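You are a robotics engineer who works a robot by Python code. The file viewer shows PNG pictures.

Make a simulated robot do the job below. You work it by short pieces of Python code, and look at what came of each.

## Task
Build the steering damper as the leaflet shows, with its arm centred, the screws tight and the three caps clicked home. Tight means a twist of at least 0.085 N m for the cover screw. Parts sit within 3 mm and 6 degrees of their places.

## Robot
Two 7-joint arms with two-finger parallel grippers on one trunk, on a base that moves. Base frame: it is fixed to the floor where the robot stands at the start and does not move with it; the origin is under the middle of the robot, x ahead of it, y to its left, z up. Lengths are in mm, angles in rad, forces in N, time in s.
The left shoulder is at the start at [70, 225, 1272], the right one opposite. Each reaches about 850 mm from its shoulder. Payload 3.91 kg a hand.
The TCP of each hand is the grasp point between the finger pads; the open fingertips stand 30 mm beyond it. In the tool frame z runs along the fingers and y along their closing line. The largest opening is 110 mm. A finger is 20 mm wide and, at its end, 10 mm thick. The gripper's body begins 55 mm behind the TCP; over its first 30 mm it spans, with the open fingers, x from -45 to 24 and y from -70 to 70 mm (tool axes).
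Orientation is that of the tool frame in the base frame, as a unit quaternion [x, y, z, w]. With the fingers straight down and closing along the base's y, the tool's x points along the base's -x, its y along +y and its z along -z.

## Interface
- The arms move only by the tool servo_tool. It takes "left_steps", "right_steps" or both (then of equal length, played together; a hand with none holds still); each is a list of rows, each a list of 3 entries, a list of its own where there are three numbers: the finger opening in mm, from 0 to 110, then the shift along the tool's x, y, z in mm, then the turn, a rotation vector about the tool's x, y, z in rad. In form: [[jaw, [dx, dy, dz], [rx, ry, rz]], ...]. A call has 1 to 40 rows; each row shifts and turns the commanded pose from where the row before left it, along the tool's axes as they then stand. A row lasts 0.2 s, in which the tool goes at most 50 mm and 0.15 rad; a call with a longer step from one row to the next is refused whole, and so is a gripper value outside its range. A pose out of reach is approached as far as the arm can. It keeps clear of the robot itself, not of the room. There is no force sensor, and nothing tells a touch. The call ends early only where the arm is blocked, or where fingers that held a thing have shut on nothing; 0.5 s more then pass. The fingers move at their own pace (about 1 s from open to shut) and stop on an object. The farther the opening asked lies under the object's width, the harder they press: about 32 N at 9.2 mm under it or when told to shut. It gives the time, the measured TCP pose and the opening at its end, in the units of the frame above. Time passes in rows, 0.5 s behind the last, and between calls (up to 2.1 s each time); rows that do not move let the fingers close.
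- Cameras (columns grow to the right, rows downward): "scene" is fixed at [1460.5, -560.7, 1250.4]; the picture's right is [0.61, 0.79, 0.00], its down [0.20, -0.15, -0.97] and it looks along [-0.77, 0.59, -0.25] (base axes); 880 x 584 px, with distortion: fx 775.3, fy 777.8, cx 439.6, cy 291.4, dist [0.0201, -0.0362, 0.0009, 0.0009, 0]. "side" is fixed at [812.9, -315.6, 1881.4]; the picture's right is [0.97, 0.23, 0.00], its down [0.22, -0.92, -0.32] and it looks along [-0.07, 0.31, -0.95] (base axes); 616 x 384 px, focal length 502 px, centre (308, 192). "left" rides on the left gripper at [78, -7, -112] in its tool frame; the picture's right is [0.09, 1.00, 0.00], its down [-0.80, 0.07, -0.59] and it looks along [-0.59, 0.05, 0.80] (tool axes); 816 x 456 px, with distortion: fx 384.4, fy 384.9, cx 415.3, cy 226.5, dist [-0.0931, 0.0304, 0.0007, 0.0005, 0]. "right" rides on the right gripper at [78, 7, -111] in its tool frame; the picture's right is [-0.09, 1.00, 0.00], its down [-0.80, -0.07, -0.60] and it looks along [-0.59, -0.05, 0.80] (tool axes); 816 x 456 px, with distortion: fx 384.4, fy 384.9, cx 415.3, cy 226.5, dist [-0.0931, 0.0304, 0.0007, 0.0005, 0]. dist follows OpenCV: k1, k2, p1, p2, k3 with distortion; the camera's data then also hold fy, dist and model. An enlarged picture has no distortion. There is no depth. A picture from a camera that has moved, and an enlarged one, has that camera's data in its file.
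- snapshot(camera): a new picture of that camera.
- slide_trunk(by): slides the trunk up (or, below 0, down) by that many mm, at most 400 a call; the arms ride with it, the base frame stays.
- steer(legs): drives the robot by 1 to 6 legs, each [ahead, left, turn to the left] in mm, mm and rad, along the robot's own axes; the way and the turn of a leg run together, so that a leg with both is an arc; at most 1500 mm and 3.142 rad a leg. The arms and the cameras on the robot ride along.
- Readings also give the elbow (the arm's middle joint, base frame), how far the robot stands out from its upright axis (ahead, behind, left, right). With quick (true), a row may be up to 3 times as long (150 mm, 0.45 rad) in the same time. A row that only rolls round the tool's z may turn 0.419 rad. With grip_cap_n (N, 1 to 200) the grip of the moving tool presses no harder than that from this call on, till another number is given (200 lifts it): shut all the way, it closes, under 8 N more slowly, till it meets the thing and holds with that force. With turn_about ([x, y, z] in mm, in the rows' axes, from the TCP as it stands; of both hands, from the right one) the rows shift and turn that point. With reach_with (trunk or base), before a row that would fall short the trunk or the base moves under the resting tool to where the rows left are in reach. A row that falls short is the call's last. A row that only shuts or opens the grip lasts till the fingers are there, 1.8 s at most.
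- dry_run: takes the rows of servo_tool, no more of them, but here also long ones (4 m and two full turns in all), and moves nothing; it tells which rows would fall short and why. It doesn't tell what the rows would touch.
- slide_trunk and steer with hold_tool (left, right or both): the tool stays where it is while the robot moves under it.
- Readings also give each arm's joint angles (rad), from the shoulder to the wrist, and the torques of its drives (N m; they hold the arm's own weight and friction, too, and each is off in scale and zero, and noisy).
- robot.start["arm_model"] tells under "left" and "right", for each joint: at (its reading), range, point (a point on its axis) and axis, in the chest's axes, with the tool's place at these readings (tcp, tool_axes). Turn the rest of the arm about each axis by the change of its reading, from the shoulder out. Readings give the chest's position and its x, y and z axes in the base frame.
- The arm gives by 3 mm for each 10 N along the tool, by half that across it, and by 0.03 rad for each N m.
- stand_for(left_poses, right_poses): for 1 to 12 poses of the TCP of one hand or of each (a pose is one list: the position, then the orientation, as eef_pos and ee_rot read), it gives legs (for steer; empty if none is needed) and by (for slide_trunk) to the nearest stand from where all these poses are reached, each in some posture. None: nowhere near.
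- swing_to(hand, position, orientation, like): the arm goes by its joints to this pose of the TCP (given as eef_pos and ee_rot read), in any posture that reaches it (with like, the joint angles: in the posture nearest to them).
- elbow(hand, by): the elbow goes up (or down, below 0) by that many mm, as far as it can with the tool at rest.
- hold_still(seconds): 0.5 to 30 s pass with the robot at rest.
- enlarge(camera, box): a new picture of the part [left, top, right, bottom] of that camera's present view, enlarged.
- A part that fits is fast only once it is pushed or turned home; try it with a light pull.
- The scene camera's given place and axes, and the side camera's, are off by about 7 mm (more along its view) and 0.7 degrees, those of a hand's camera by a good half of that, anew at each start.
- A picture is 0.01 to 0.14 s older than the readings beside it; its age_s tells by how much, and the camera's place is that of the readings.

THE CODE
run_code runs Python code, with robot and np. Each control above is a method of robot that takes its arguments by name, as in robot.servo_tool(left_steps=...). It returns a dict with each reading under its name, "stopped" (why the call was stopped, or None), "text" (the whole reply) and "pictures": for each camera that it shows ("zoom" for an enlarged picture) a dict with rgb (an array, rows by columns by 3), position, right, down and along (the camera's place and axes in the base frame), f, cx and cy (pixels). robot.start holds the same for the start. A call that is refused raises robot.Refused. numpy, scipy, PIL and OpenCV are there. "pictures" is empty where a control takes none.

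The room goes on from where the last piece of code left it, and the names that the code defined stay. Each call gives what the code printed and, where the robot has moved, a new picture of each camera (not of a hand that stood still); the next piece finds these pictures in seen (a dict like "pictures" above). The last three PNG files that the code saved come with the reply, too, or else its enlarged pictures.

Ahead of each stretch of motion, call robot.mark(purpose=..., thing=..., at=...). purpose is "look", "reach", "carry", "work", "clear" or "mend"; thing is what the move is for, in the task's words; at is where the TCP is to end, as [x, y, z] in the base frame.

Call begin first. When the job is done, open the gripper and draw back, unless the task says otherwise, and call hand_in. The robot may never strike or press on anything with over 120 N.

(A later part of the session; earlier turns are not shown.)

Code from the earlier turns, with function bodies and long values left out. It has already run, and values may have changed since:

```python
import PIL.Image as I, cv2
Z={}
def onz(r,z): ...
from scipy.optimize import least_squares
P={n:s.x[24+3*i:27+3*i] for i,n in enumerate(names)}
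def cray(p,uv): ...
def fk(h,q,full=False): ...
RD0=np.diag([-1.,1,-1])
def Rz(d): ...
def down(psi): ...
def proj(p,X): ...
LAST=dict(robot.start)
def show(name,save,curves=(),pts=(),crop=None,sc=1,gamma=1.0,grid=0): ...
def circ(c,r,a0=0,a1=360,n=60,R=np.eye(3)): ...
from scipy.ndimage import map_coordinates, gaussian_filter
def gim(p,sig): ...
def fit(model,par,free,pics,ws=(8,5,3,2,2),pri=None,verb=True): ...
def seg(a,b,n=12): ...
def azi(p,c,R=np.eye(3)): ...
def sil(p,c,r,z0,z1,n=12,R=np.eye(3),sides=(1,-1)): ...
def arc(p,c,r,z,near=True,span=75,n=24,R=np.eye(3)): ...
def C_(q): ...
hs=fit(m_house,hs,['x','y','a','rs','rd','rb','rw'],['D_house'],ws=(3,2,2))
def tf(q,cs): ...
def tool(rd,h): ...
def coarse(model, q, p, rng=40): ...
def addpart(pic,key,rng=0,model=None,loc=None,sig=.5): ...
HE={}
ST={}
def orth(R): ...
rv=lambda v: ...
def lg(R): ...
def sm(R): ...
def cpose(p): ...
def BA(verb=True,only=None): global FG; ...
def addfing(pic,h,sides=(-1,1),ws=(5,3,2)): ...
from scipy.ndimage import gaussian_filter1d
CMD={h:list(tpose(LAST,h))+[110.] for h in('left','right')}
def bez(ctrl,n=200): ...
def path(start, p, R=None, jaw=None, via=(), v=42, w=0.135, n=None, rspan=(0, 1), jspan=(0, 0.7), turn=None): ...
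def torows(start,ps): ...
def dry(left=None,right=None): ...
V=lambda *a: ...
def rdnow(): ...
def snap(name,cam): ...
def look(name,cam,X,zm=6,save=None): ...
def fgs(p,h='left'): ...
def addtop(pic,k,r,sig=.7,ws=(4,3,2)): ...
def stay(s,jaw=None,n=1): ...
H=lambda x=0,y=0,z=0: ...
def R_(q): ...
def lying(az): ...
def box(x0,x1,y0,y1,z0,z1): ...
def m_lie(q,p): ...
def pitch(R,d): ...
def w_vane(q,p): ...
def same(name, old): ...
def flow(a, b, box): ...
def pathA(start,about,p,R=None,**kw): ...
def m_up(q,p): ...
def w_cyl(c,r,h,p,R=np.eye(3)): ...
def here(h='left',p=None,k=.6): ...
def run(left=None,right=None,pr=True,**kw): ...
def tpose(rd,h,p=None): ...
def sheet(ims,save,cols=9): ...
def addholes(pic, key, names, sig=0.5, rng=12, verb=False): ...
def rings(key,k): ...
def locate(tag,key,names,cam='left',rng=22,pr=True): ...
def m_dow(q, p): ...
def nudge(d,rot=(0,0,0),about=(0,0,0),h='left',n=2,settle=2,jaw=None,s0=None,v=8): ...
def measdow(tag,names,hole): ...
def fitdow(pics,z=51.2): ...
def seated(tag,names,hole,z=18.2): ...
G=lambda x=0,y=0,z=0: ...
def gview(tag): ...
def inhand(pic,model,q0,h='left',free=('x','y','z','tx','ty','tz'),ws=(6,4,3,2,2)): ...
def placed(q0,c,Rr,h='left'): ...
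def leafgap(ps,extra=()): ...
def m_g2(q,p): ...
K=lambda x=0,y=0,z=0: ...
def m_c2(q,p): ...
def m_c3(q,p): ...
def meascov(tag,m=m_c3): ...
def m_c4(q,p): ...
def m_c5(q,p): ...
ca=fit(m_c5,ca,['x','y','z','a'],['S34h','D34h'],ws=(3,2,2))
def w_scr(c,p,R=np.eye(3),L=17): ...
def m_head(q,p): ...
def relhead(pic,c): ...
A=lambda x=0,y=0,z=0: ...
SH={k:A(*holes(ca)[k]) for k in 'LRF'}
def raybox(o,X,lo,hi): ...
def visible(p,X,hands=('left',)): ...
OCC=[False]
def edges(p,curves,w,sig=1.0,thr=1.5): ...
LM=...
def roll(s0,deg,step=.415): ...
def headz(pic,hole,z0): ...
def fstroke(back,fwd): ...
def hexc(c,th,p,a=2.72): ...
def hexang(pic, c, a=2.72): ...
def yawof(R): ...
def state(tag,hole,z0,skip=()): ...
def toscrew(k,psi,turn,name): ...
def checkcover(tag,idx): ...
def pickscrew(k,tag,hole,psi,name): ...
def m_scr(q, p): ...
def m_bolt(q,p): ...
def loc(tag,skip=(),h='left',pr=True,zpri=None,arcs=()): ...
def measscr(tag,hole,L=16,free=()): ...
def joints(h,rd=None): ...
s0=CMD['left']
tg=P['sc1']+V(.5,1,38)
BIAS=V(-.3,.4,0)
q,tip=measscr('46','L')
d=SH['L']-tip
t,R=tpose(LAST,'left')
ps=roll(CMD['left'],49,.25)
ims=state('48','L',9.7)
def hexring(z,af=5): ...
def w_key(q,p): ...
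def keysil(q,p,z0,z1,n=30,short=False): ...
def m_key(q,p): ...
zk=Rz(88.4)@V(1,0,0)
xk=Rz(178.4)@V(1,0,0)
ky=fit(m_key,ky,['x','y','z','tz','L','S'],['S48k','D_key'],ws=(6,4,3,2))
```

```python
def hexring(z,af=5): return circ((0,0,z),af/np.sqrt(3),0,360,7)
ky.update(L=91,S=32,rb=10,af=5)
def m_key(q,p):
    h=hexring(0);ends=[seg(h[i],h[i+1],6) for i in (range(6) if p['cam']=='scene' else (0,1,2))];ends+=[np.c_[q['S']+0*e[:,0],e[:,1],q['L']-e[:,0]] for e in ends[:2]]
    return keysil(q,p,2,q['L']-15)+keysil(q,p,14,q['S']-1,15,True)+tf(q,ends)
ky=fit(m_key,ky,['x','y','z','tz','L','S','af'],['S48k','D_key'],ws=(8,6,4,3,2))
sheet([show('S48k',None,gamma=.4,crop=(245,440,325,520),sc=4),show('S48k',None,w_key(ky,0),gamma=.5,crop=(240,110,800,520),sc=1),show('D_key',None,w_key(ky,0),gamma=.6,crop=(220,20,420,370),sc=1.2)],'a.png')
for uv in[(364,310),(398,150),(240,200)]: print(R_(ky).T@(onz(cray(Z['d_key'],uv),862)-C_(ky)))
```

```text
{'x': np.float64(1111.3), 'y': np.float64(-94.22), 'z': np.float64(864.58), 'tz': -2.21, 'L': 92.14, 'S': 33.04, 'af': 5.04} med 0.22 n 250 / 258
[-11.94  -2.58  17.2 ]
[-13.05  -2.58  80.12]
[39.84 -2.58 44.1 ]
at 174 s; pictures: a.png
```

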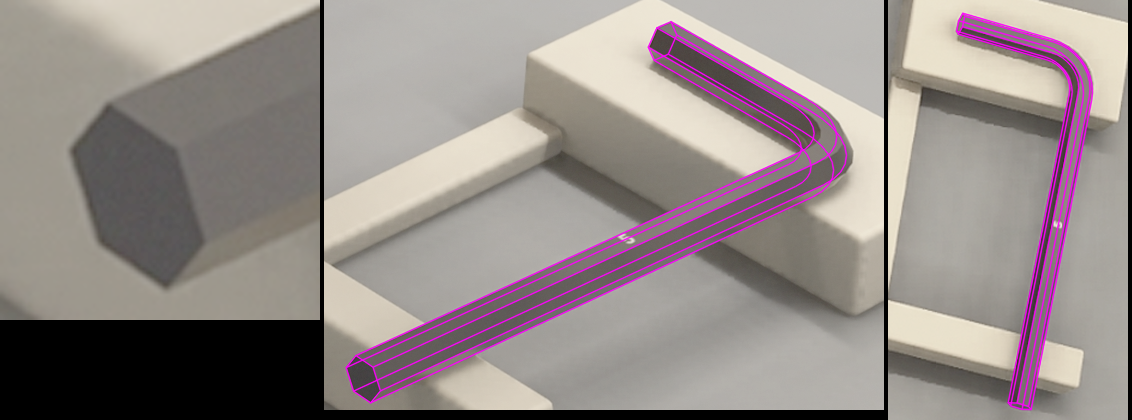

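```python
KY0=dict(ky);Rk=R_(ky);kaz=np.degrees(np.arctan2(Rk[1,2],Rk[0,2]));print(kaz)
Rr0=down(kaz+180);tr0=C_(ky)+Rk@V(0,0,38)+V(0,0,22)
ck=Rr0.T@(C_(ky)-tr0);Rkr=Rr0.T@Rk;print(ck,Rkr)
Rkh=Rz(-90);KH=V(950,-85,902);Rrh=Rkh@Rkr.T;trh=KH-Rrh@ck;print(trh,Rrh)
here('right',snap(None,'right'),1)
pr_=path(CMD['right'],tr0+V(0,0,22),Rr0,24,turn=176,via=[V(1090,40,1180),tr0+V(0,0,150)],w=.147,rspan=(0,.95))
dry(right=pr_+[(tr0,Rr0,24),(tr0+V(0,0,60),Rr0,24),(trh+V(80,0,20),Rrh,24),(trh,Rrh,24)])
robot.mark(purpose='clear',thing='third cover screw',at=[float(x) for x in CMD['left'][0]]);run(stay(CMD['left'],14),pr=False)
s0=CMD['left'];pl=path(s0,V(885,-50,1045),down(-90),24,turn=104,via=[s0[0]+V(0,0,40),s0[0]+V(0,0,75)],rspan=(.25,1),jspan=(.4,.8),n=20)
robot.mark(purpose='reach',thing='hex key',at=[float(x) for x in tr0])
print(len(pr_),leafgap(pr_),leafgap(pl));r=run(pl,pr_+stay(pr_[-1]))
look('R49','right',C_(ky)+Rk@V(8,0,45),1.3);look('S49','scene',tr0-V(0,0,15),6);checkcover('49',());print([headz('S49h',k,z) for k,z in zip('LRF',(9.7,9.7,6.6))])
sheet([show(n,None,w_key(ky,0)+fgs(Z[n],'right'),gamma=.6,crop=c) for n,c in(('R49',(180,0,640,453)),('S49',(200,80,720,533)))],'a.png')
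```

```text
86.18531280484896
[-38.   0.  22.] [[ 0.  0.  1.]
 [-1.  0.  0.]
 [ 0. -1.  0.]]
[972. -85. 940.] [[ 0. -0. -1.]
 [-0.  1. -0.]
 [ 1.  0.  0.]]
dry 30 every row is in reach
26 133 95
t 180.5 rows 27   chest z 1274.0
  left [ 886.72  -50.27 1043.68] err [ 1.72 -0.27 -1.32] mrad [ 1.   2.9 -8.3] w 22.4 
   q [2.014, 0.037, -1.843, 1.874, -1.196, 0.346, 0.264] tau [11.72, 4.75, 6.33, -2.63, -0.15, 0.15, 0.12]
  right [1111.79  -56.64  909.05] err [-2.03 -0.33  0.47] mrad [ 1.8 -3.3 -3.6] w 25.0 
   q [1.752, 1.222, -2.164, 2.178, -1.182, -0.19, -0.595] tau [10.14, -0.2, 5.12, 1.78, -0.11, -0.11, -0.04]
cover moved [ 0.25 -0.04  0.14] -0.42
[np.float64(9.78), np.float64(9.75), np.float64(6.62)]
at 181 s; pictures: scene, right, left, side, a.png
```

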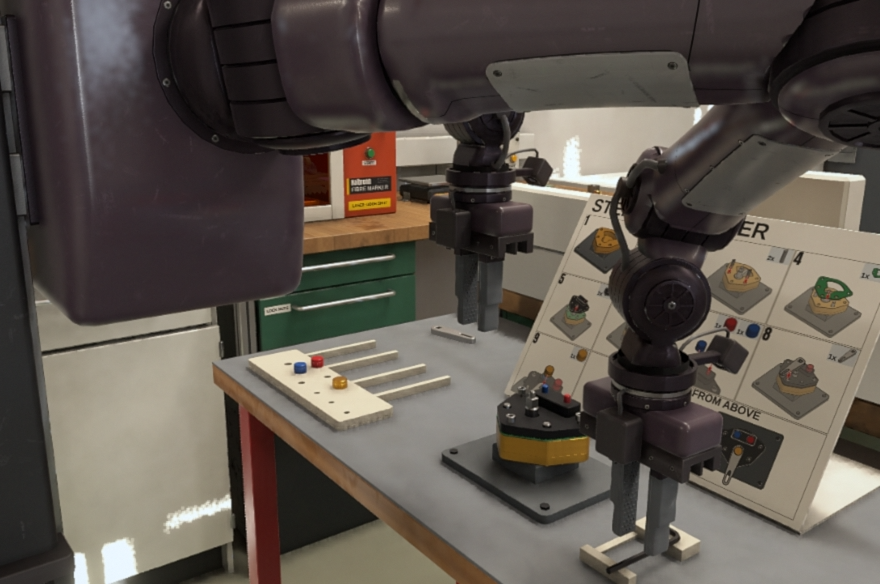

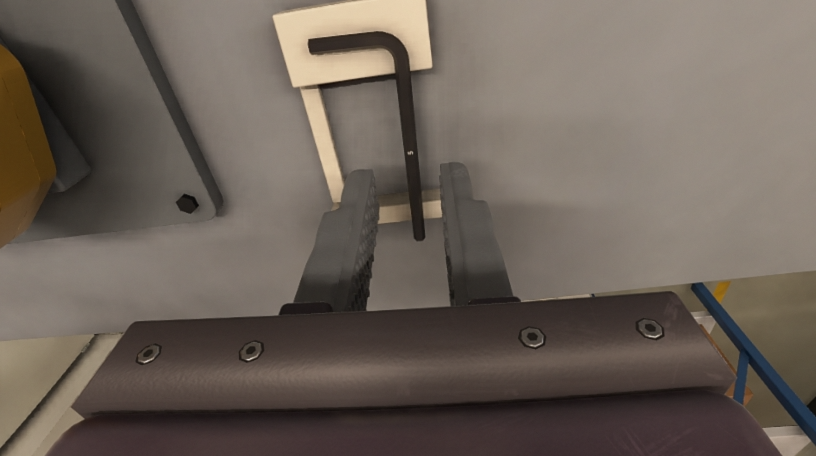

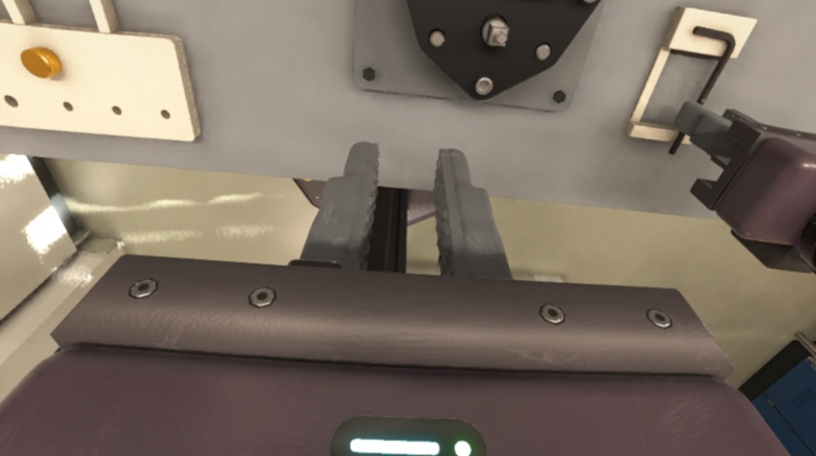

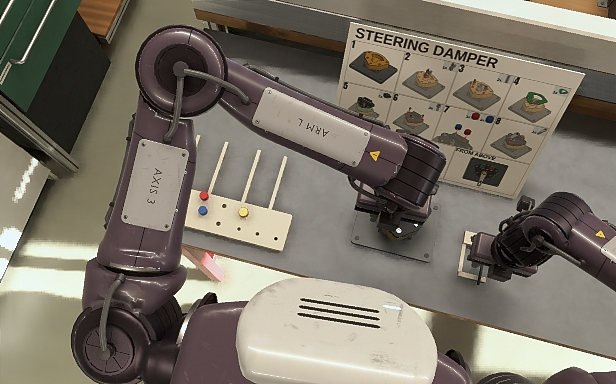

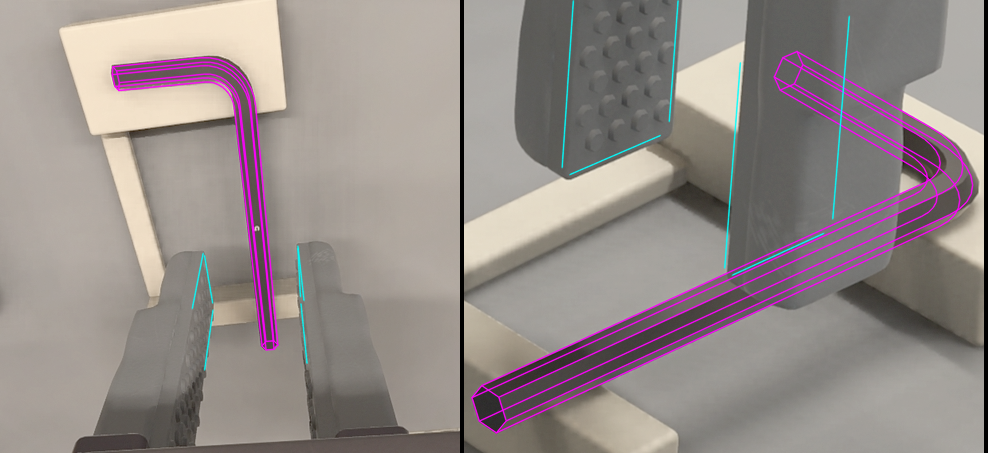

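```python
s0=here('right');ps=path(s0,tr0-V(.3,0,0),Rr0,18,v=10);ps+=stay(ps[-1],0);r=run(right=ps,pr=False);print(r['right_gripper_width'])
robot.mark(purpose='carry',thing='hex key',at=[float(x) for x in trh])
r=run(right=nudge(V(0,0,10),h='right',n=3,settle=0))
q=placed(ky,ck,Rkr,'right');look('R50','right',C_(q)+Rk@V(8,0,45),1.3);look('S50','scene',tr0-V(5,-5,12),6)
sheet([show(n,None,w_key(q,0)[1:7:3],gamma=.6,crop=c,sc=.8) for n,c in(('R50',(180,0,640,453)),('S50',(200,80,760,533)))],'a.png')
```

```text
4.5
t 183.1 rows 3   chest z 1274.0
  right [1113.14  -56.33  896.65] err [-0.39 -0.03  0.07] mrad [1.1 0.6 5.8] w 4.5 
   q [1.714, 1.211, -2.166, 2.152, -1.148, -0.206, -0.627] tau [9.36, 0.26, 4.74, 1.95, -0.07, -0.07, -0.05]
at 183 s; pictures: scene, right, side, a.png
```

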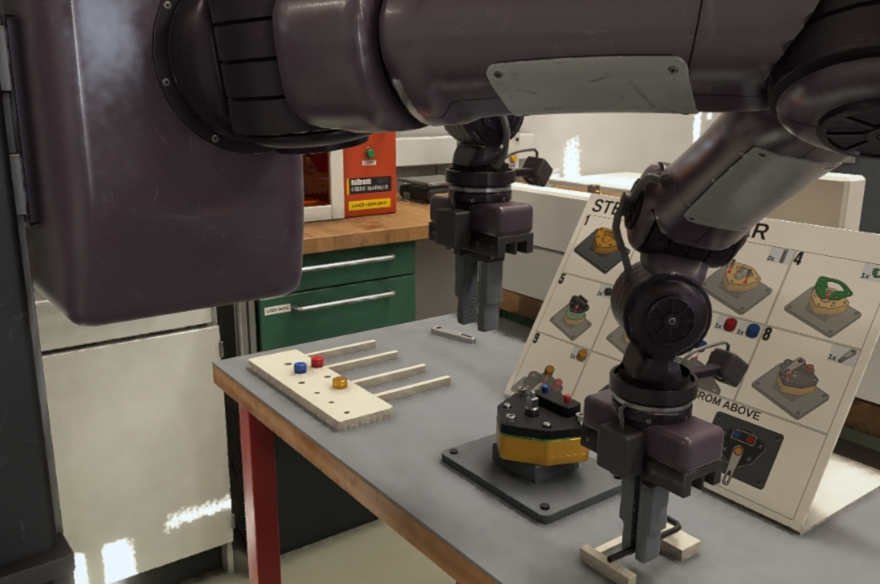

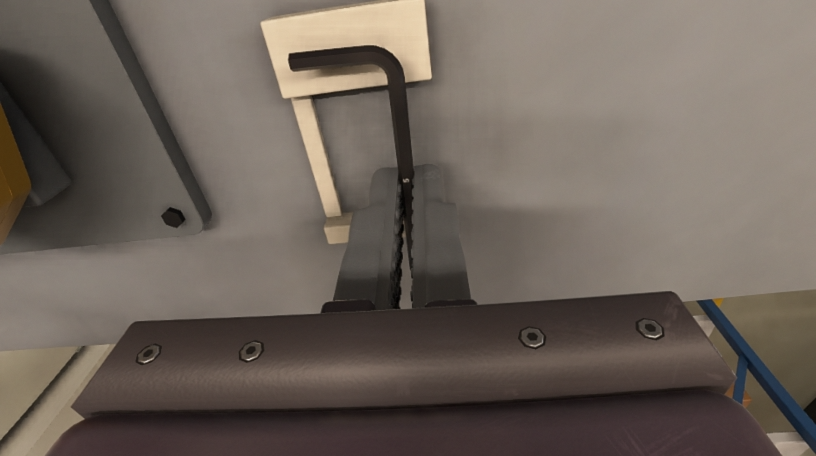

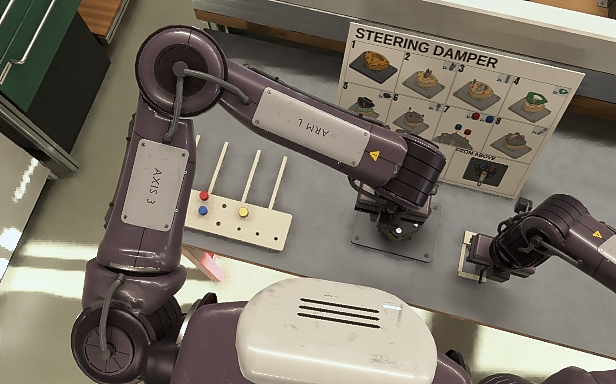

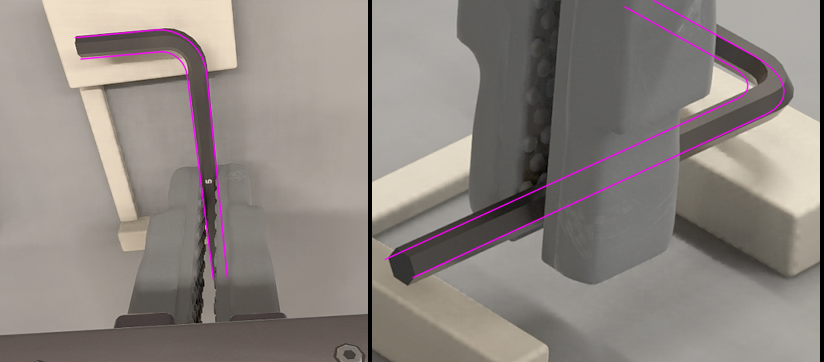

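```python
gp=V(0,0,22);s0=CMD['right'];h0=s0[0]+s0[1]@gp
pr_=pathA(s0,gp,KH+V(0,0,38),Rrh,via=[h0+V(0,0,45),V(1095,-68,950),V(1010,-85,945)],rspan=(.08,.9),w=.14,v=25)
n=len(pr_);s0=here('left');pl=stay(s0,n=n-6)+path(s0,KH+V(0,0,64+30+42),down(-90),24,n=6)
pr_+=stay(pr_[-1],n=2);print(n,leafgap(pr_));assert dry(pl,pr_).startswith('every row')
r=run(pl,pr_)
q=placed(ky,ck,Rkr,'right');X=C_(q)+V(0,-5,70)
look('R51','right',X,1.5);look('L51','left',X,2.5);look('S51','scene',X,5)
sheet([show(n,None,w_key(q,0)[1:7:3]+fgs(Z[n]),gamma=.6,crop=c,sc=.9) for n,c in(('R51',(180,0,640,453)),('L51',(180,0,640,453)),('S51',(200,60,700,513)))],'a.png')
```

```text
22 127
dry 24 every row is in reach
t 188.1 rows 24   chest z 1274.0
  left [ 950.43  -84.38 1038.4 ] err [0.43 0.62 0.4 ] mrad [-0.7  2.6  1.7] w 22.4 
   q [1.988, -0.175, -1.784, 1.752, -1.215, 0.351, 0.372] tau [11.06, 6.52, 6.43, -2.56, -0.22, 0.21, 0.14]
  right [971.75 -85.8  941.19] err [-0.25 -0.8   1.19] mrad [-4.1  1.2  2.2] w 4.5 
   q [1.079, 1.272, -2.129, 1.869, 0.29, 0.995, -2.354] tau [8.13, 5.69, 3.6, 4.01, 1.1, 0.81, -0.04]
at 188 s; pictures: scene, right, left, side, a.png
```

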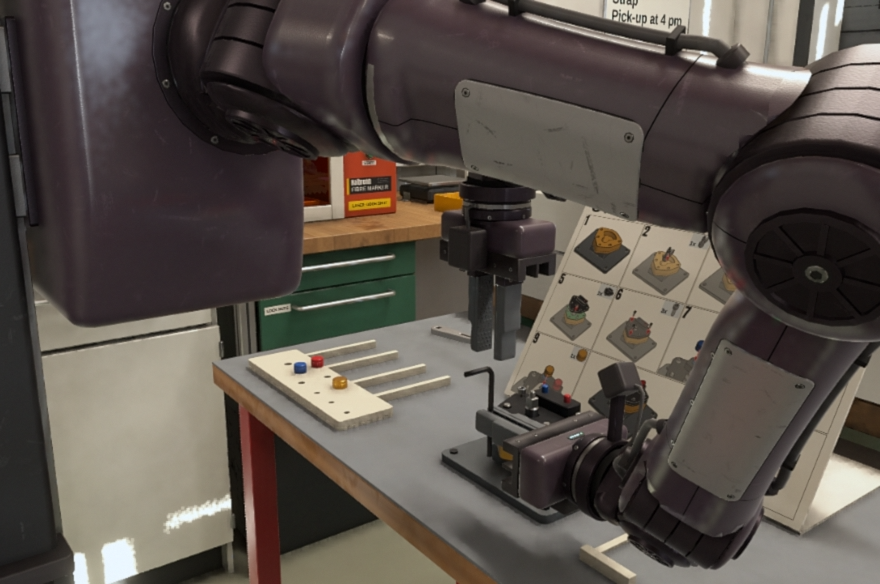

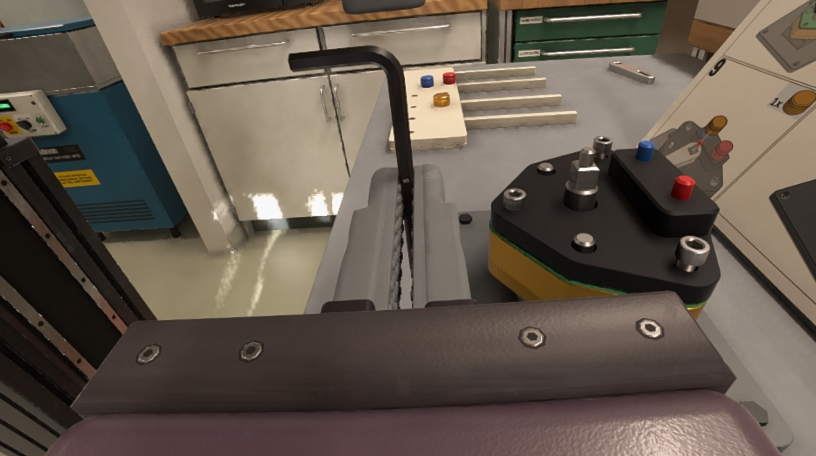

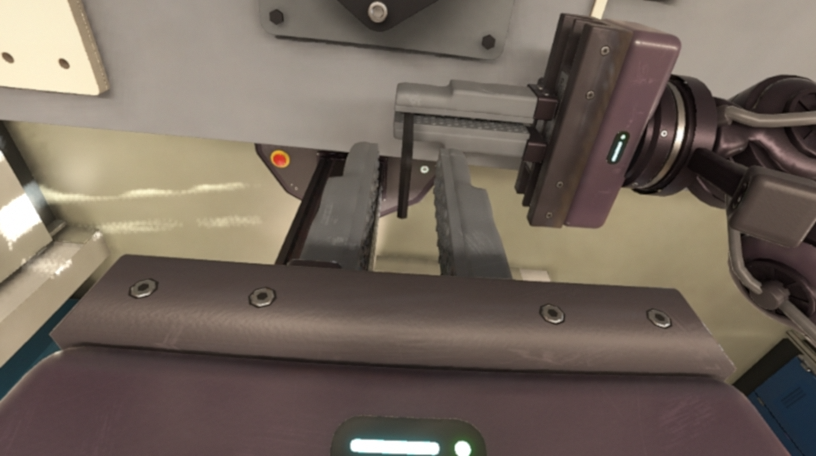

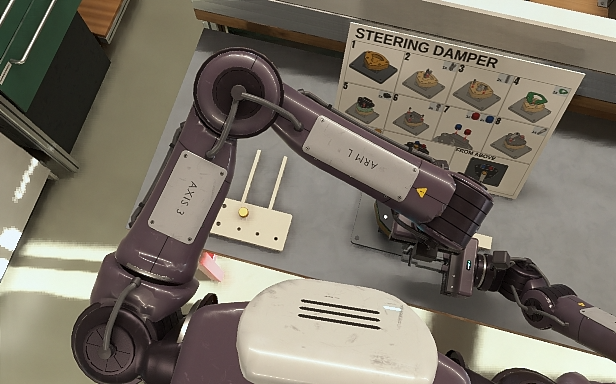

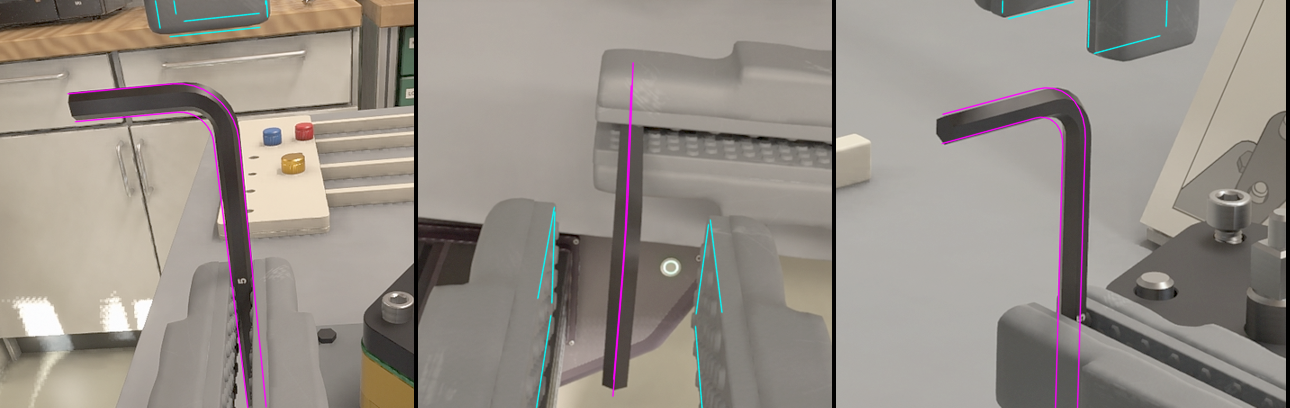

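```python
robot.mark(purpose='reach',thing='hex key',at=[float(x) for x in KH+V(0,0,95)])
r=run(nudge(V(-.7,-1.1,-41),(-.003,-.001,0),v=12,jaw=18,settle=2))
q=placed(ky,ck,Rkr,'right');X=C_(q)+V(0,-3,72)
look('R52','right',X,2);look('L52','left',X,3);look('S52','scene',X,6)
sheet([show(n,None,w_key(q,0)[1:7:3]+fgs(Z[n]),gamma=.6,crop=c,sc=1,grid=50) for n,c in(('R52',(180,0,640,453)),('L52',(230,0,590,453)),('S52',(260,60,620,513)))],'a.png')
t,R=tpose(LAST,'left');print(R.T@(C_(q)+R_(q)@V(0,0,64)-t),R.T@R_(q)[:,2])
```

```text
t 189.6 rows 7   chest z 1274.0
  left [949.49 -84.52 997.49] err [0.19 1.58 0.49] mrad [ 0.6 -4.2  2.3] w 19.3 
   q [1.908, -0.194, -1.859, 1.744, -1.159, 0.264, 0.374] tau [11.02, 5.53, 6.52, -1.75, -0.03, 0.16, 0.12]
[-0.85  0.42 30.33] [ 0.    0.01 -1.  ]
at 190 s; pictures: scene, right, left, side, a.png
```

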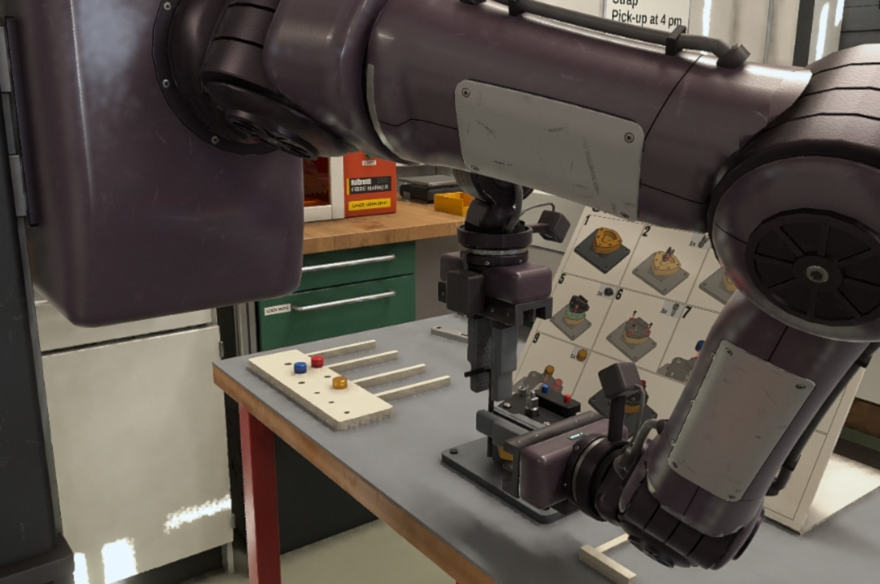

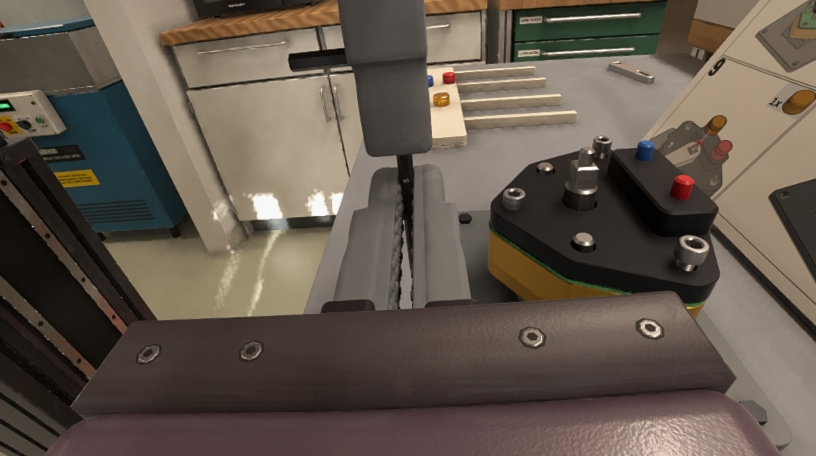

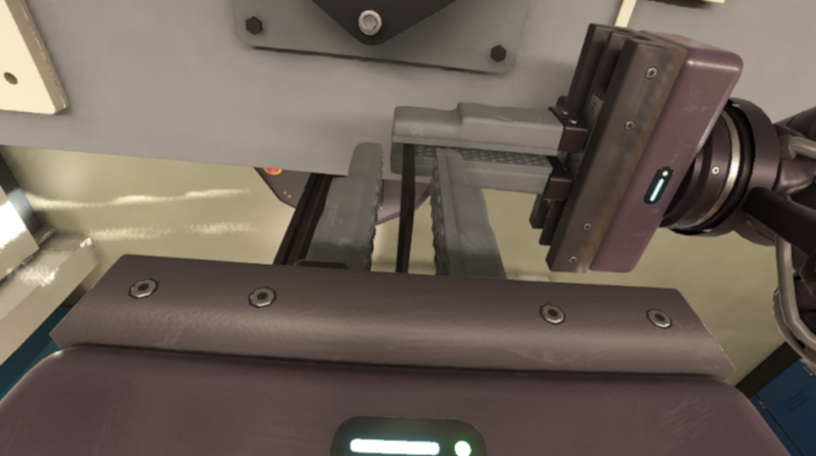

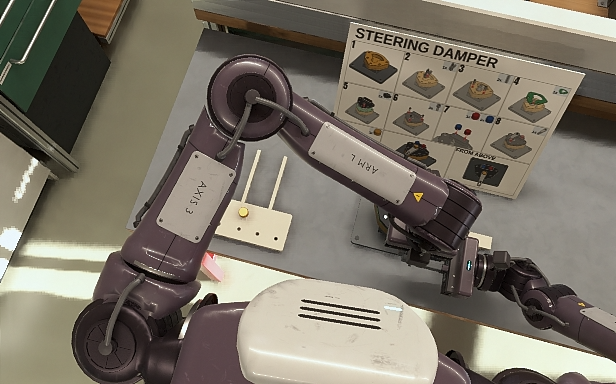

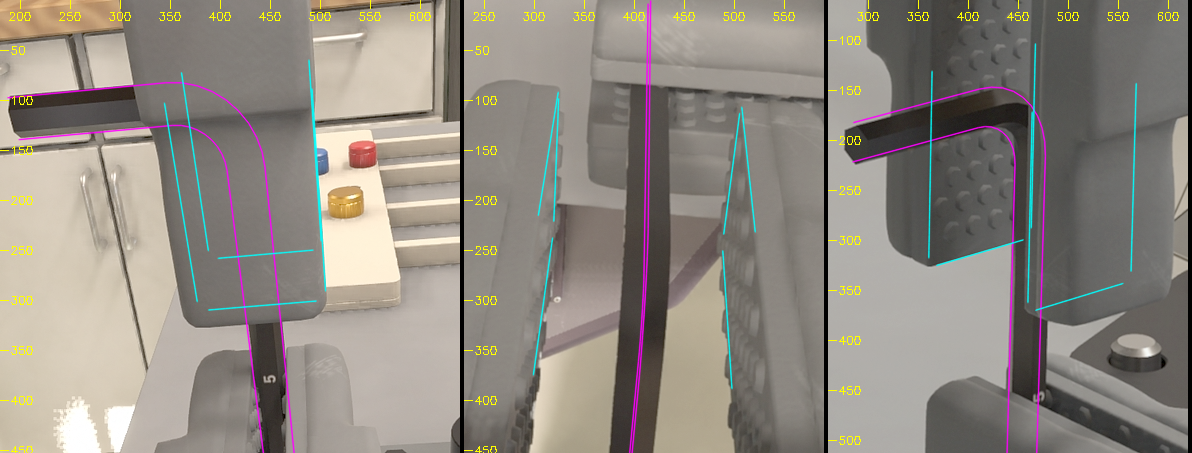

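```python
ps=nudge(V(.1,-.7,0),n=1,settle=0);ps+=stay(ps[-1],0);r=run(ps,pr=False);print(r['left_gripper_width']);assert 3<r['left_gripper_width']<5.5
HAND=dict(l=list(CMD['left']),r=list(CMD['right']),lt=tpose(LAST,'left'),rt=tpose(LAST,'right'))
robot.mark(purpose='clear',thing='hex key',at=[1045,-45,927])
pr_=stay(CMD['right'],22);s0=pr_[-1];pr_+=path(s0,V(1045,-45,927),via=[s0[0]+V(45,0,0)],v=25);r=run(right=pr_)
t,R=tpose(LAST,'left');ckl=V(-.3,0,94.3);Rkl=np.diag([-1.,1,-1])
robot.mark(purpose='carry',thing='hex key',at=[float(x) for x in SH['R']+V(0,0,101)])
s0=here('left');h0=s0[0]+s0[1]@ckl
look('L53r','left',SH['F']+V(0,0,6.6),6)
print('hex R',hexang('L44',relhead('L44',SH['R']+V(0,0,9.7))))
pl=pathA(s0,ckl,SH['R']+V(0,0,9.7+6),down(25),turn=115,via=[h0+V(0,0,40),V(965,-55,958),SH['R']+V(0,-8,36)],rspan=(.1,.95),w=.147,v=25);pl+=stay(pl[-1],n=2)
print(len(pl),leafgap(pl));assert dry(pl).startswith('every row');r=run(pl)
q=placed(ky,ckl,Rkl);X=C_(q)
look('R53','right',X+V(0,0,8),4);look('L53','left',X+V(0,0,8),6);look('S53','scene',X+V(0,0,25),6)
sheet([show(n,None,keysil(q,Z[n],0,60,2)+tf(q,[hexring(0)])+[(circ(SH['R']+V(0,0,9.74),3.24),1)],gamma=.6,crop=c,sc=1) for n,c in(('R53',(280,0,540,400)),('L53',(280,50,540,450)),('S53',(330,100,550,560)))],'a.png')
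```

```text
4.4
t 192.5 rows 6   chest z 1274.0
  right [1044.54  -44.66  928.41] err [-0.46  0.34  1.41] mrad [-3.4  1.7  2.9] w 21.5 
   q [1.004, 1.269, -2.018, 1.625, 0.382, 1.22, -2.206] tau [8.55, 6.97, 3.64, 2.88, 1.14, 0.5, -0.04]
hex R 25.0
21 127
dry 21 every row is in reach
t 196.8 rows 21   chest z 1271.6
  left [ 975.2    16.5  1030.16] err [-0.42  0.15  0.48] mrad [0.9 1.1 0.9] w 4.4 
   q [1.906, -0.269, -1.873, 1.316, -1.269, 0.407, 2.032] tau [13.25, 5.36, 6.06, -2.91, -0.15, 0.22, 0.08]
at 197 s; pictures: scene, right, left, side, a.png
```

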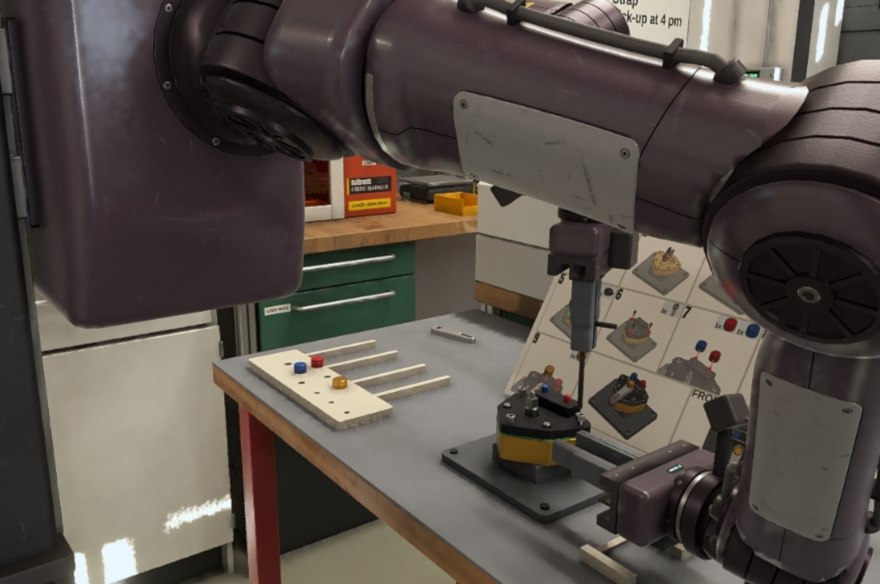

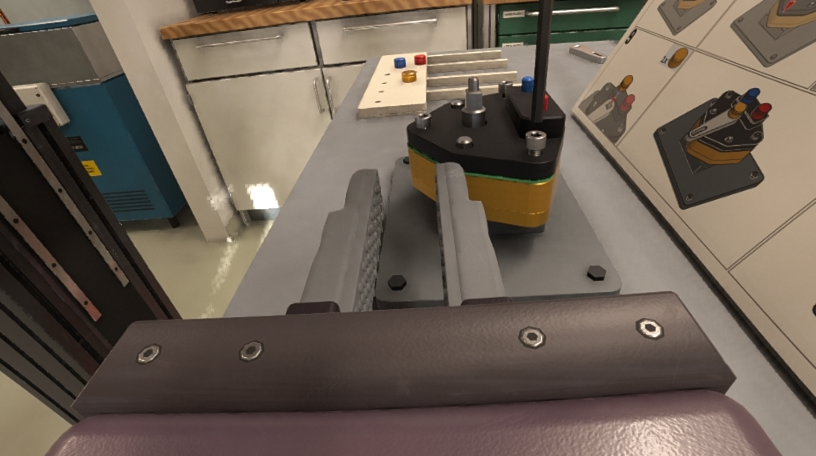

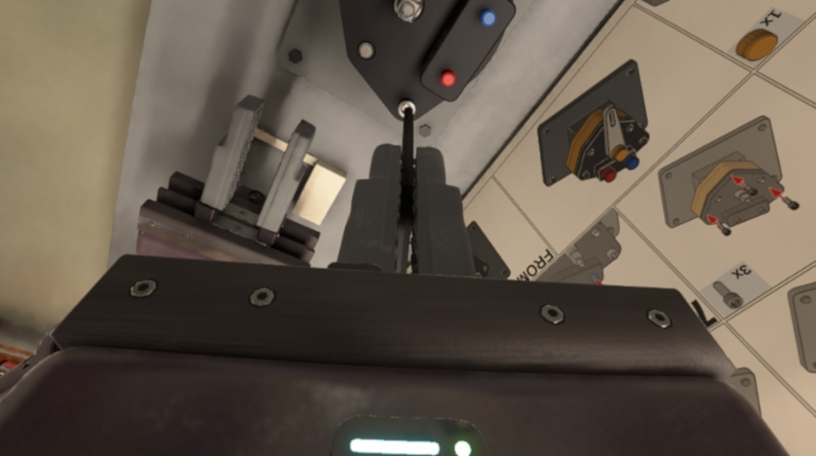

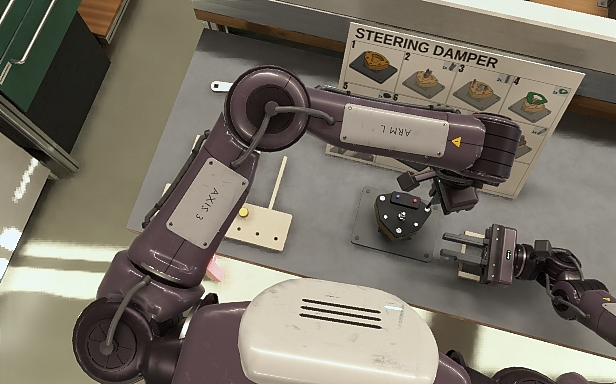

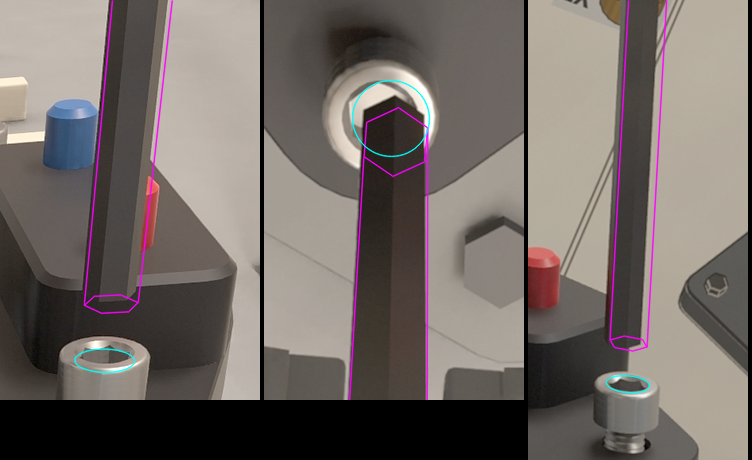

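```python
HZ=dict(L=9.76,R=9.74,F=6.62)
def m_head2(q,p):
    c=C_(q)
    if p['cam']=='left': return [arc(p,c,3.24,0,True,115,40),arc(p,c,5,-5.7,True,60),arc(p,c,4.44,0,True,125,40)]+[circ(c-[0,0,.5],5,azi(p,c)[0]+s*95,azi(p,c)[0]+s*135,16) for s in(-1,1)]
    return sil(p,c,5,-5.3,-1)+[arc(p,c,5,-5.7,True,70),arc(p,c,3.24,0,True,100,30)]
def anchor(p,c,rng=25):
    p.pop('pose',None);o,Rc_=cpose(p);m=lambda q,p:m_head2(dict(zip('xyz',c+Rc_@[q['u'],q['v'],0])),p)
    g=np.minimum(np.linalg.norm(np.stack(np.gradient(gim(p,1.5),axis=(0,1))),axis=(0,3)),12);uv=proj(p,np.vstack(m(dict(u=0,v=0),p)))
    dd=[(dx,dy) for dx in range(-rng,rng+1) for dy in range(-rng,rng+1)];U=np.round(uv[None]+np.array(dd)[:,None]).astype(int);b=dd[g[U[...,1].clip(0,g.shape[0]-1),U[...,0].clip(0,g.shape[1]-1)].sum(1).argmax()]
    k=(Rc_.T@(c-o))[2]/p['f'];q=fit(m,dict(u=b[0]*k,v=b[1]*k),['u','v'],[p],ws=(2.5,2),verb=False);p['pose']=(o-Rc_@[q['u'],q['v'],0],Rc_);return round(q['u'],2),round(q['v'],2)
def m_tip(q,p,ends=True,z0=1):
    h=hexring(0);o=R_(q).T@(cpose(p)[0]-C_(q));mid=(h[:6]+h[1:])/2;idx=np.argsort(-(mid@o))[:2]
    return keysil(q,p,z0,55,40)+(tf(q,[seg(h[i]+(h[i+1]-h[i])*.15,h[i]+(h[i+1]-h[i])*.85,14) for i in sorted(idx)]) if ends else [])
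def measkey(tag,hole,inside=False,sh=True):
    c=SH[hole]+V(0,0,HZ[hole]);q=placed(ky,ckl,Rkl);pics=[look('L'+tag,'left',c+V(0,0,12),6),look('R'+tag,'right',c+V(0,0,12),3.5),look('S'+tag,'scene',c+V(0,0,25),6)]
    if inside:
        HZ[hole]=headz2('S'+tag,hole,HZ[hole]);c=SH[hole]+V(0,0,HZ[hole])
    an=[anchor(p,c,r_) for p,r_ in zip(pics,(25,25,2))]
    o,Rc_=cpose(pics[0]);R=Rc_@rv(HE['left'][3:]).T;t=o-R@HE['left'][:3];cq=t+R@ckl;q.update(x=cq[0],y=cq[1],z=cq[2])
    m=(lambda q,p:m_tip(q,p,False,8)) if inside else m_tip
    q=fit(m,q,['x','y','tx','ty']+([] if inside else ['z']),pics,ws=(8,6,4,3,2,2),verb=False)
    print('anch',an,'tip-head',C_(q)-c,'tilt',(1000*R_(q)[:2,2]).round(1),'tip in tool',R.T@(C_(q)-t),'axis in tool',(1000*R.T@R_(q)[:,2])[:2].round(1),'yaw',round(yawof(R),1),'HZ',HZ[hole])
    ims=[show(p,None,m(q,p)+[(a,1) for a in m_head2(dict(zip('xyz',c)),p)],gamma=.6,crop=cr) for p,cr in zip(pics,((310,70,510,370),(310,130,510,430),(350,240,510,540)))]
    if sh: sheet(ims,'a.png')
    return q,C_(q)-c,ims,(t,R)
def headz2(pic,hole,z0):
    m=lambda q,p:[arc(p,C_(q),3.24,0,True,70,30),arc(p,C_(q),5,-5.7,True,60),arc(p,C_(q),4.5,0,True,45)]+[circ(C_(q)-[0,0,.3],4.85,azi(p,C_(q))[0]+s*110,azi(p,C_(q))[0]+s*138,12) for s in(-1,1)]
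    q=fit(m,dict(x=SH[hole][0],y=SH[hole][1],z=SH[hole][2]+z0),['z'],[pic],ws=(2.5,2,1.5),verb=False);return round(float(q['z']-SH[hole][2]),2)
q,d,ims,(t,R)=measkey('53','R');print(headz2('S53','R',9.74))
look('D53','side',H(0,0,18),6);print('hex from side',[hexang('D53',SH[k]+V(0,0,HZ[k])) for k in 'LRF'])
```

```text
anch [(np.float64(-0.79), np.float64(-0.0)), (np.float64(-0.04), np.float64(-0.72)), (np.float64(-0.1), np.float64(0.2))] tip-head [-1.73  0.24  6.52] tilt [-2.3 -0.1] tip in tool [ 0.72 -0.27 94.23] axis in tool [2.7 2.2] yaw 25.1 HZ 9.74
9.81
hex from side [44.0, 14.0, 52.0]
at 197 s; pictures: a.png
```

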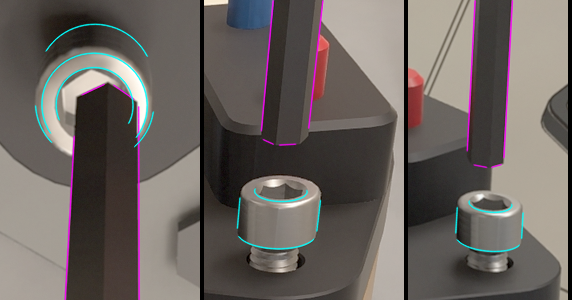

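```python
def m_head2(q,p):
    c=C_(q)
    if p['cam']=='left': return [arc(p,c,3.24,0,True,115,60)]
    if p['cam']=='side': return [circ(c,3.24),arc(p,c,5,-.5,False,80,30)]
    return sil(p,c,5,-5.3,-1)+[arc(p,c,5,-5.7,True,70),arc(p,c,3.24,0,True,100,30)]
def hexscore(p,c,qk=None,a=2.72):
    im=gim(p,1.).mean(2);gy,gx=np.gradient(im);S_=[];mask=np.ones(im.shape,np.uint8)
    if qk is not None: cv2.fillConvexPoly(mask,cv2.convexHull(proj(p,np.vstack(tf(qk,[hexring(-.4,5.9),hexring(60,5.9)]))).round().astype(np.int32)),0)
    for th in np.arange(0,60,1.):
        s=[]
        for i,cu in enumerate(hexc(c,th,p,a)):
            if p['cam'] in('scene','right'):
                if i==0: ok0=((cu-c)[:,:2]@(cpose(p)[0]-c)[:2]/np.linalg.norm((cpose(p)[0]-c)[:2]))<-.8
                else: cu=cu[:7];ok0=True
            else: ok0=True
            uv=proj(p,cu);t=np.gradient(uv,axis=0);t/=np.linalg.norm(t,axis=1)[:,None];co=[uv[:,1],uv[:,0]];ok=ok0&(map_coordinates(mask,co,order=0)>0)
            v=np.sqrt(abs(map_coordinates(gx,co,order=1)*t[:,1]-map_coordinates(gy,co,order=1)*t[:,0]));s.append(v[ok].mean() if ok.sum()>3 else np.nan)
        S_.append(s[0]+(.6*np.nanmean(s[1:]) if (p['cam']!='left' or qk is None) else 0))
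    S_=gaussian_filter1d(np.nan_to_num(S_),1.5,mode='wrap');return S_-S_.mean()
def measkey(tag,hole,inside=False,sh=True,hx=True):
    c=SH[hole]+V(0,0,HZ[hole]);loc(tag,skip=('s'+hole,),pr=False);q=placed(ky,ckl,Rkl);t,R=tpose(LAST,'left')
    pics=[look('L'+tag,'left',c+V(0,0,12),6),look('R'+tag,'right',c+V(0,0,8),5),look('S'+tag,'scene',c+V(0,0,25),6)]
    if inside: HZ[hole]=round(headz2('S'+tag,hole,HZ[hole]+.07)-.07,2);c=SH[hole]+V(0,0,HZ[hole]);LM['s'+hole]=(c,5)
    an=np.array([anchor(p,c,r_) for p,r_ in zip(pics,(3,30,2))]).ravel()
    if inside: pics[0].pop('pose')
    m=(lambda q,p:m_tip(q,p,False,8)) if inside else m_tip
    q=fit(m,q,['x','y','tx','ty']+([] if inside else ['z']),pics,ws=(8,6,4,3,2,2),verb=False);th=None
    print('anch',an,'tip-head',C_(q)-c,'tilt',(1000*R_(q)[:2,2]).round(1),'tip in tool',R.T@(C_(q)-t),'axis',(1000*R.T@R_(q)[:,2])[:2].round(1),'yaw',round(yawof(R),1),'HZ',HZ[hole])
    if hx and not inside:
        sc=[hexscore(p,c,q) for p in pics];th=float(np.argmax(sum(sc)));print('  hex',[int(s.argmax()) for s in sc],th)
    ims=[show(p,None,m(q,p)+([(a,1) for a in hexc(c,th,p)[:1]] if th is not None else []),gamma=.6,crop=cr,sc=s) for p,cr,s in zip(pics,((320,90,500,290),(310,190,510,412),(385,370,485,481)),(1.5,1.35,2.7))]
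    if sh: sheet(ims,'a.png')
    return q,C_(q)-c,ims,th
ckl=V(.4,-.1,94.2);q,d,ims,th=measkey('53','R')
p=Z['D53'];c=SH['R']+V(0,0,9.74);anchor(p,c,2);print('side',hexscore(p,c).argmax());p.pop('pose')
u,v=proj(p,c)[0].astype(int);sheet(ims+[show(p,None,hexc(c,th,p)[:1],crop=(u-25,v-25,u+25,v+25),sc=6)],'a.png')
```

```text
anch [ 0.2   0.12  0.   -0.96 -0.1   0.06] tip-head [-1.67  0.15  6.32] tilt [-1.2 -1. ] tip in tool [ 0.49 -0.43 94.17] axis [2.2 1.4] yaw 25.1 HZ 9.74
  hex [33, 44, 33] 33.0
side 12
at 197 s; pictures: a.png
```

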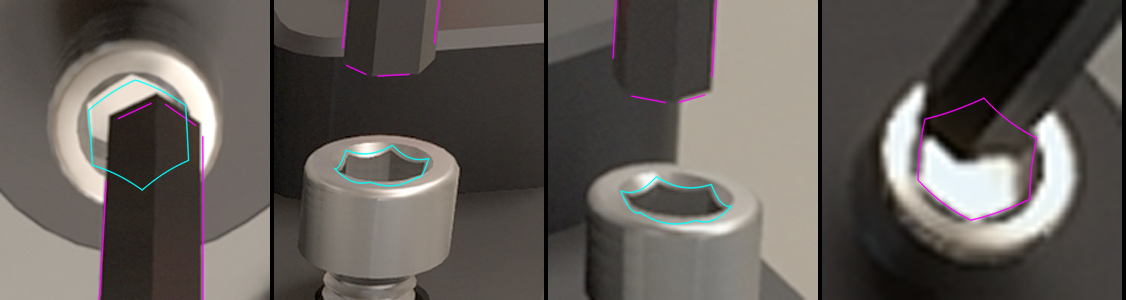

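```python
ims=[];ims2=[]
for n,hw in(('L53',60),('R53',60),('S53',36)):
    p=Z[n]
    if n[0]=='L': p.pop('pose',None)
    u,v=proj(p,c)[0].astype(int);cr=(u-hw,v-hw*2//3,u+hw,v+hw*2//3)
    ims.append(show(p,None,crop=cr,sc=216/hw,gamma=.7));ims2.append(show(p,None,hexc(c,27,p)+[(circ(c,3.24),1)],crop=cr,sc=216/hw,gamma=.7))
sheet(ims+ims2,'a.png',3)
```

```text
at 197 s; pictures: a.png
```

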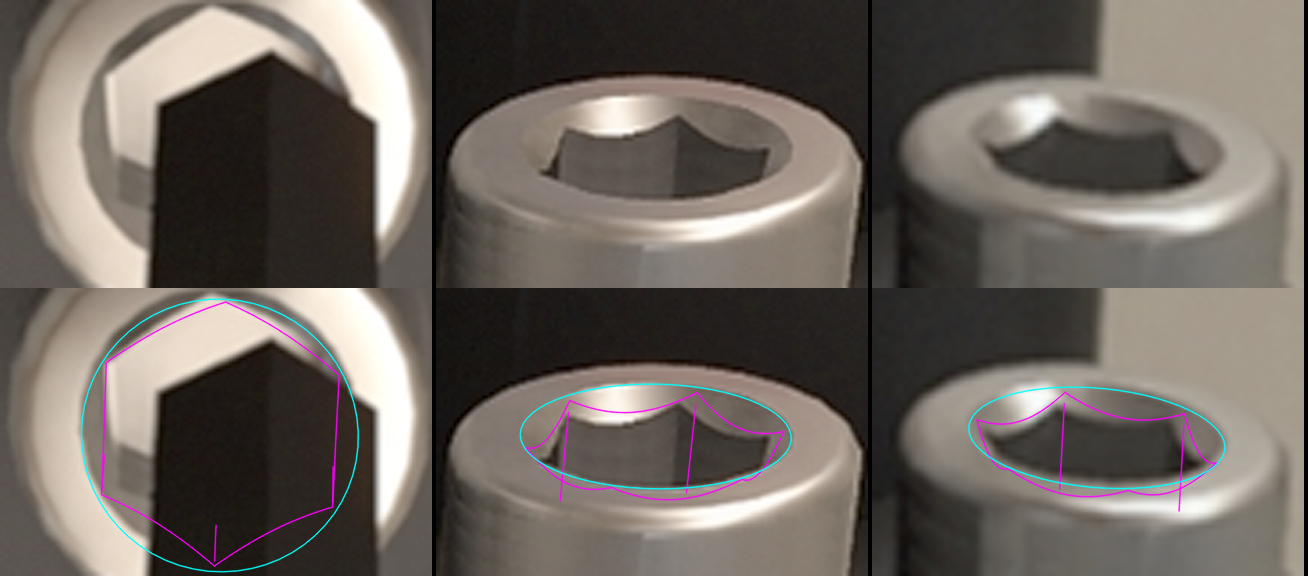

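```python
hexc.__defaults__=(2.58,);hexang.__defaults__=(2.58,);hexscore.__defaults__=(None,2.58)
print([int(hexscore(Z[n],c,q).argmax()) for n in('L53','R53','S53')],hexang('L44',relhead('L44',SH['R']+V(0,0,9.7))),hexang('L48',relhead('L48',SH['L']+V(0,0,9.76))),hexang('L40',relhead('L40',SH['F']+V(0,0,6.63))))
def measkey(tag,hole,inside=False,sh=True,hx=True):
    c=SH[hole]+V(0,0,HZ[hole]);loc(tag,skip=('s'+hole,),pr=False);q=placed(ky,ckl,Rkl);t,R=tpose(LAST,'left')
    pics=[look('L'+tag,'left',c+V(0,0,12),6),look('R'+tag,'right',c+V(0,0,8),5),look('S'+tag,'scene',c+V(0,0,25),6)]
    if inside: HZ[hole]=round(headz2('S'+tag,hole,HZ[hole]+.07)-.07,2);c=SH[hole]+V(0,0,HZ[hole]);LM['s'+hole]=(c,5)
    an=np.array([anchor(p,c,r_) for p,r_ in zip(pics[1:],(30,2))]).ravel()
    m=(lambda q,p:m_tip(q,p,False,8)) if inside else m_tip
    q=fit(m,q,['x','y','tx','ty']+([] if inside else ['z']),pics,ws=(8,6,4,3,2,2),verb=False);th=None
    print('anch',an,'tip-head',C_(q)-c,'tilt',(1000*R_(q)[:2,2]).round(1),'tip in tool',R.T@(C_(q)-t),'axis',(1000*R.T@R_(q)[:,2])[:2].round(1),'yaw',round(yawof(R),1),'HZ',HZ[hole])
    if hx and not inside:
        sc=[hexscore(p,c,q) for p in pics];th=float(np.argmax(sum(sc)));print('  hex',[int(s.argmax()) for s in sc],th)
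    ims=[show(p,None,m(q,p)+([(a,1) for a in hexc(c,th,p)[:1]] if th is not None else [(circ(c,3.24),1)]),gamma=.6,crop=cr,sc=s) for p,cr,s in zip(pics,((320,90,500,290),(310,190,510,412),(385,370,485,481)),(1.2,1.08,2.16))]
    if sh: sheet(ims,'a.png')
    return q,C_(q)-c,ims,th
q,d,ims,th=measkey('53','R',sh=False)
t,R=tpose(LAST,'left');CMD['left'][0]=t.copy();CMD['left'][1]=R.copy()
r=run(nudge(V(-d[0],-d[1],1.5-d[2]),(0,0,np.radians(31.5-25.1)),ckl,n=3,settle=2))
q,d,ims,th=measkey('54','R',hx=False)
```

```text
[29, 35, 33] 33.0 43.0 49.0
anch [ 0.   -0.96 -0.1   0.06] tip-head [-1.88  0.29  6.22] tilt [ 0.5 -0.8] tip in tool [ 0.62 -0.21 94.26] axis [0.5 0.9] yaw 25.1 HZ 9.74
  hex [28, 35, 33] 34.0
t 198.1 rows 5   chest z 1271.6
  left [ 976.52   15.74 1025.3 ] err [ 0.04 -1.11  0.13] mrad [-1.3  2.5  4.2] w 4.4 
   q [1.881, -0.272, -1.859, 1.302, -1.286, 0.382, 2.136] tau [13.25, 5.84, 6.25, -2.51, -0.2, 0.09, 0.16]
anch [-0.08 -0.6  -0.09  0.21] tip-head [-0.36  0.06  2.22] tilt [ 0.1 -1.3] tip in tool [ 0.56 -0.25 93.75] axis [3.8 1.4] yaw 31.8 HZ 9.74
at 198 s; pictures: scene, left, side, a.png
```

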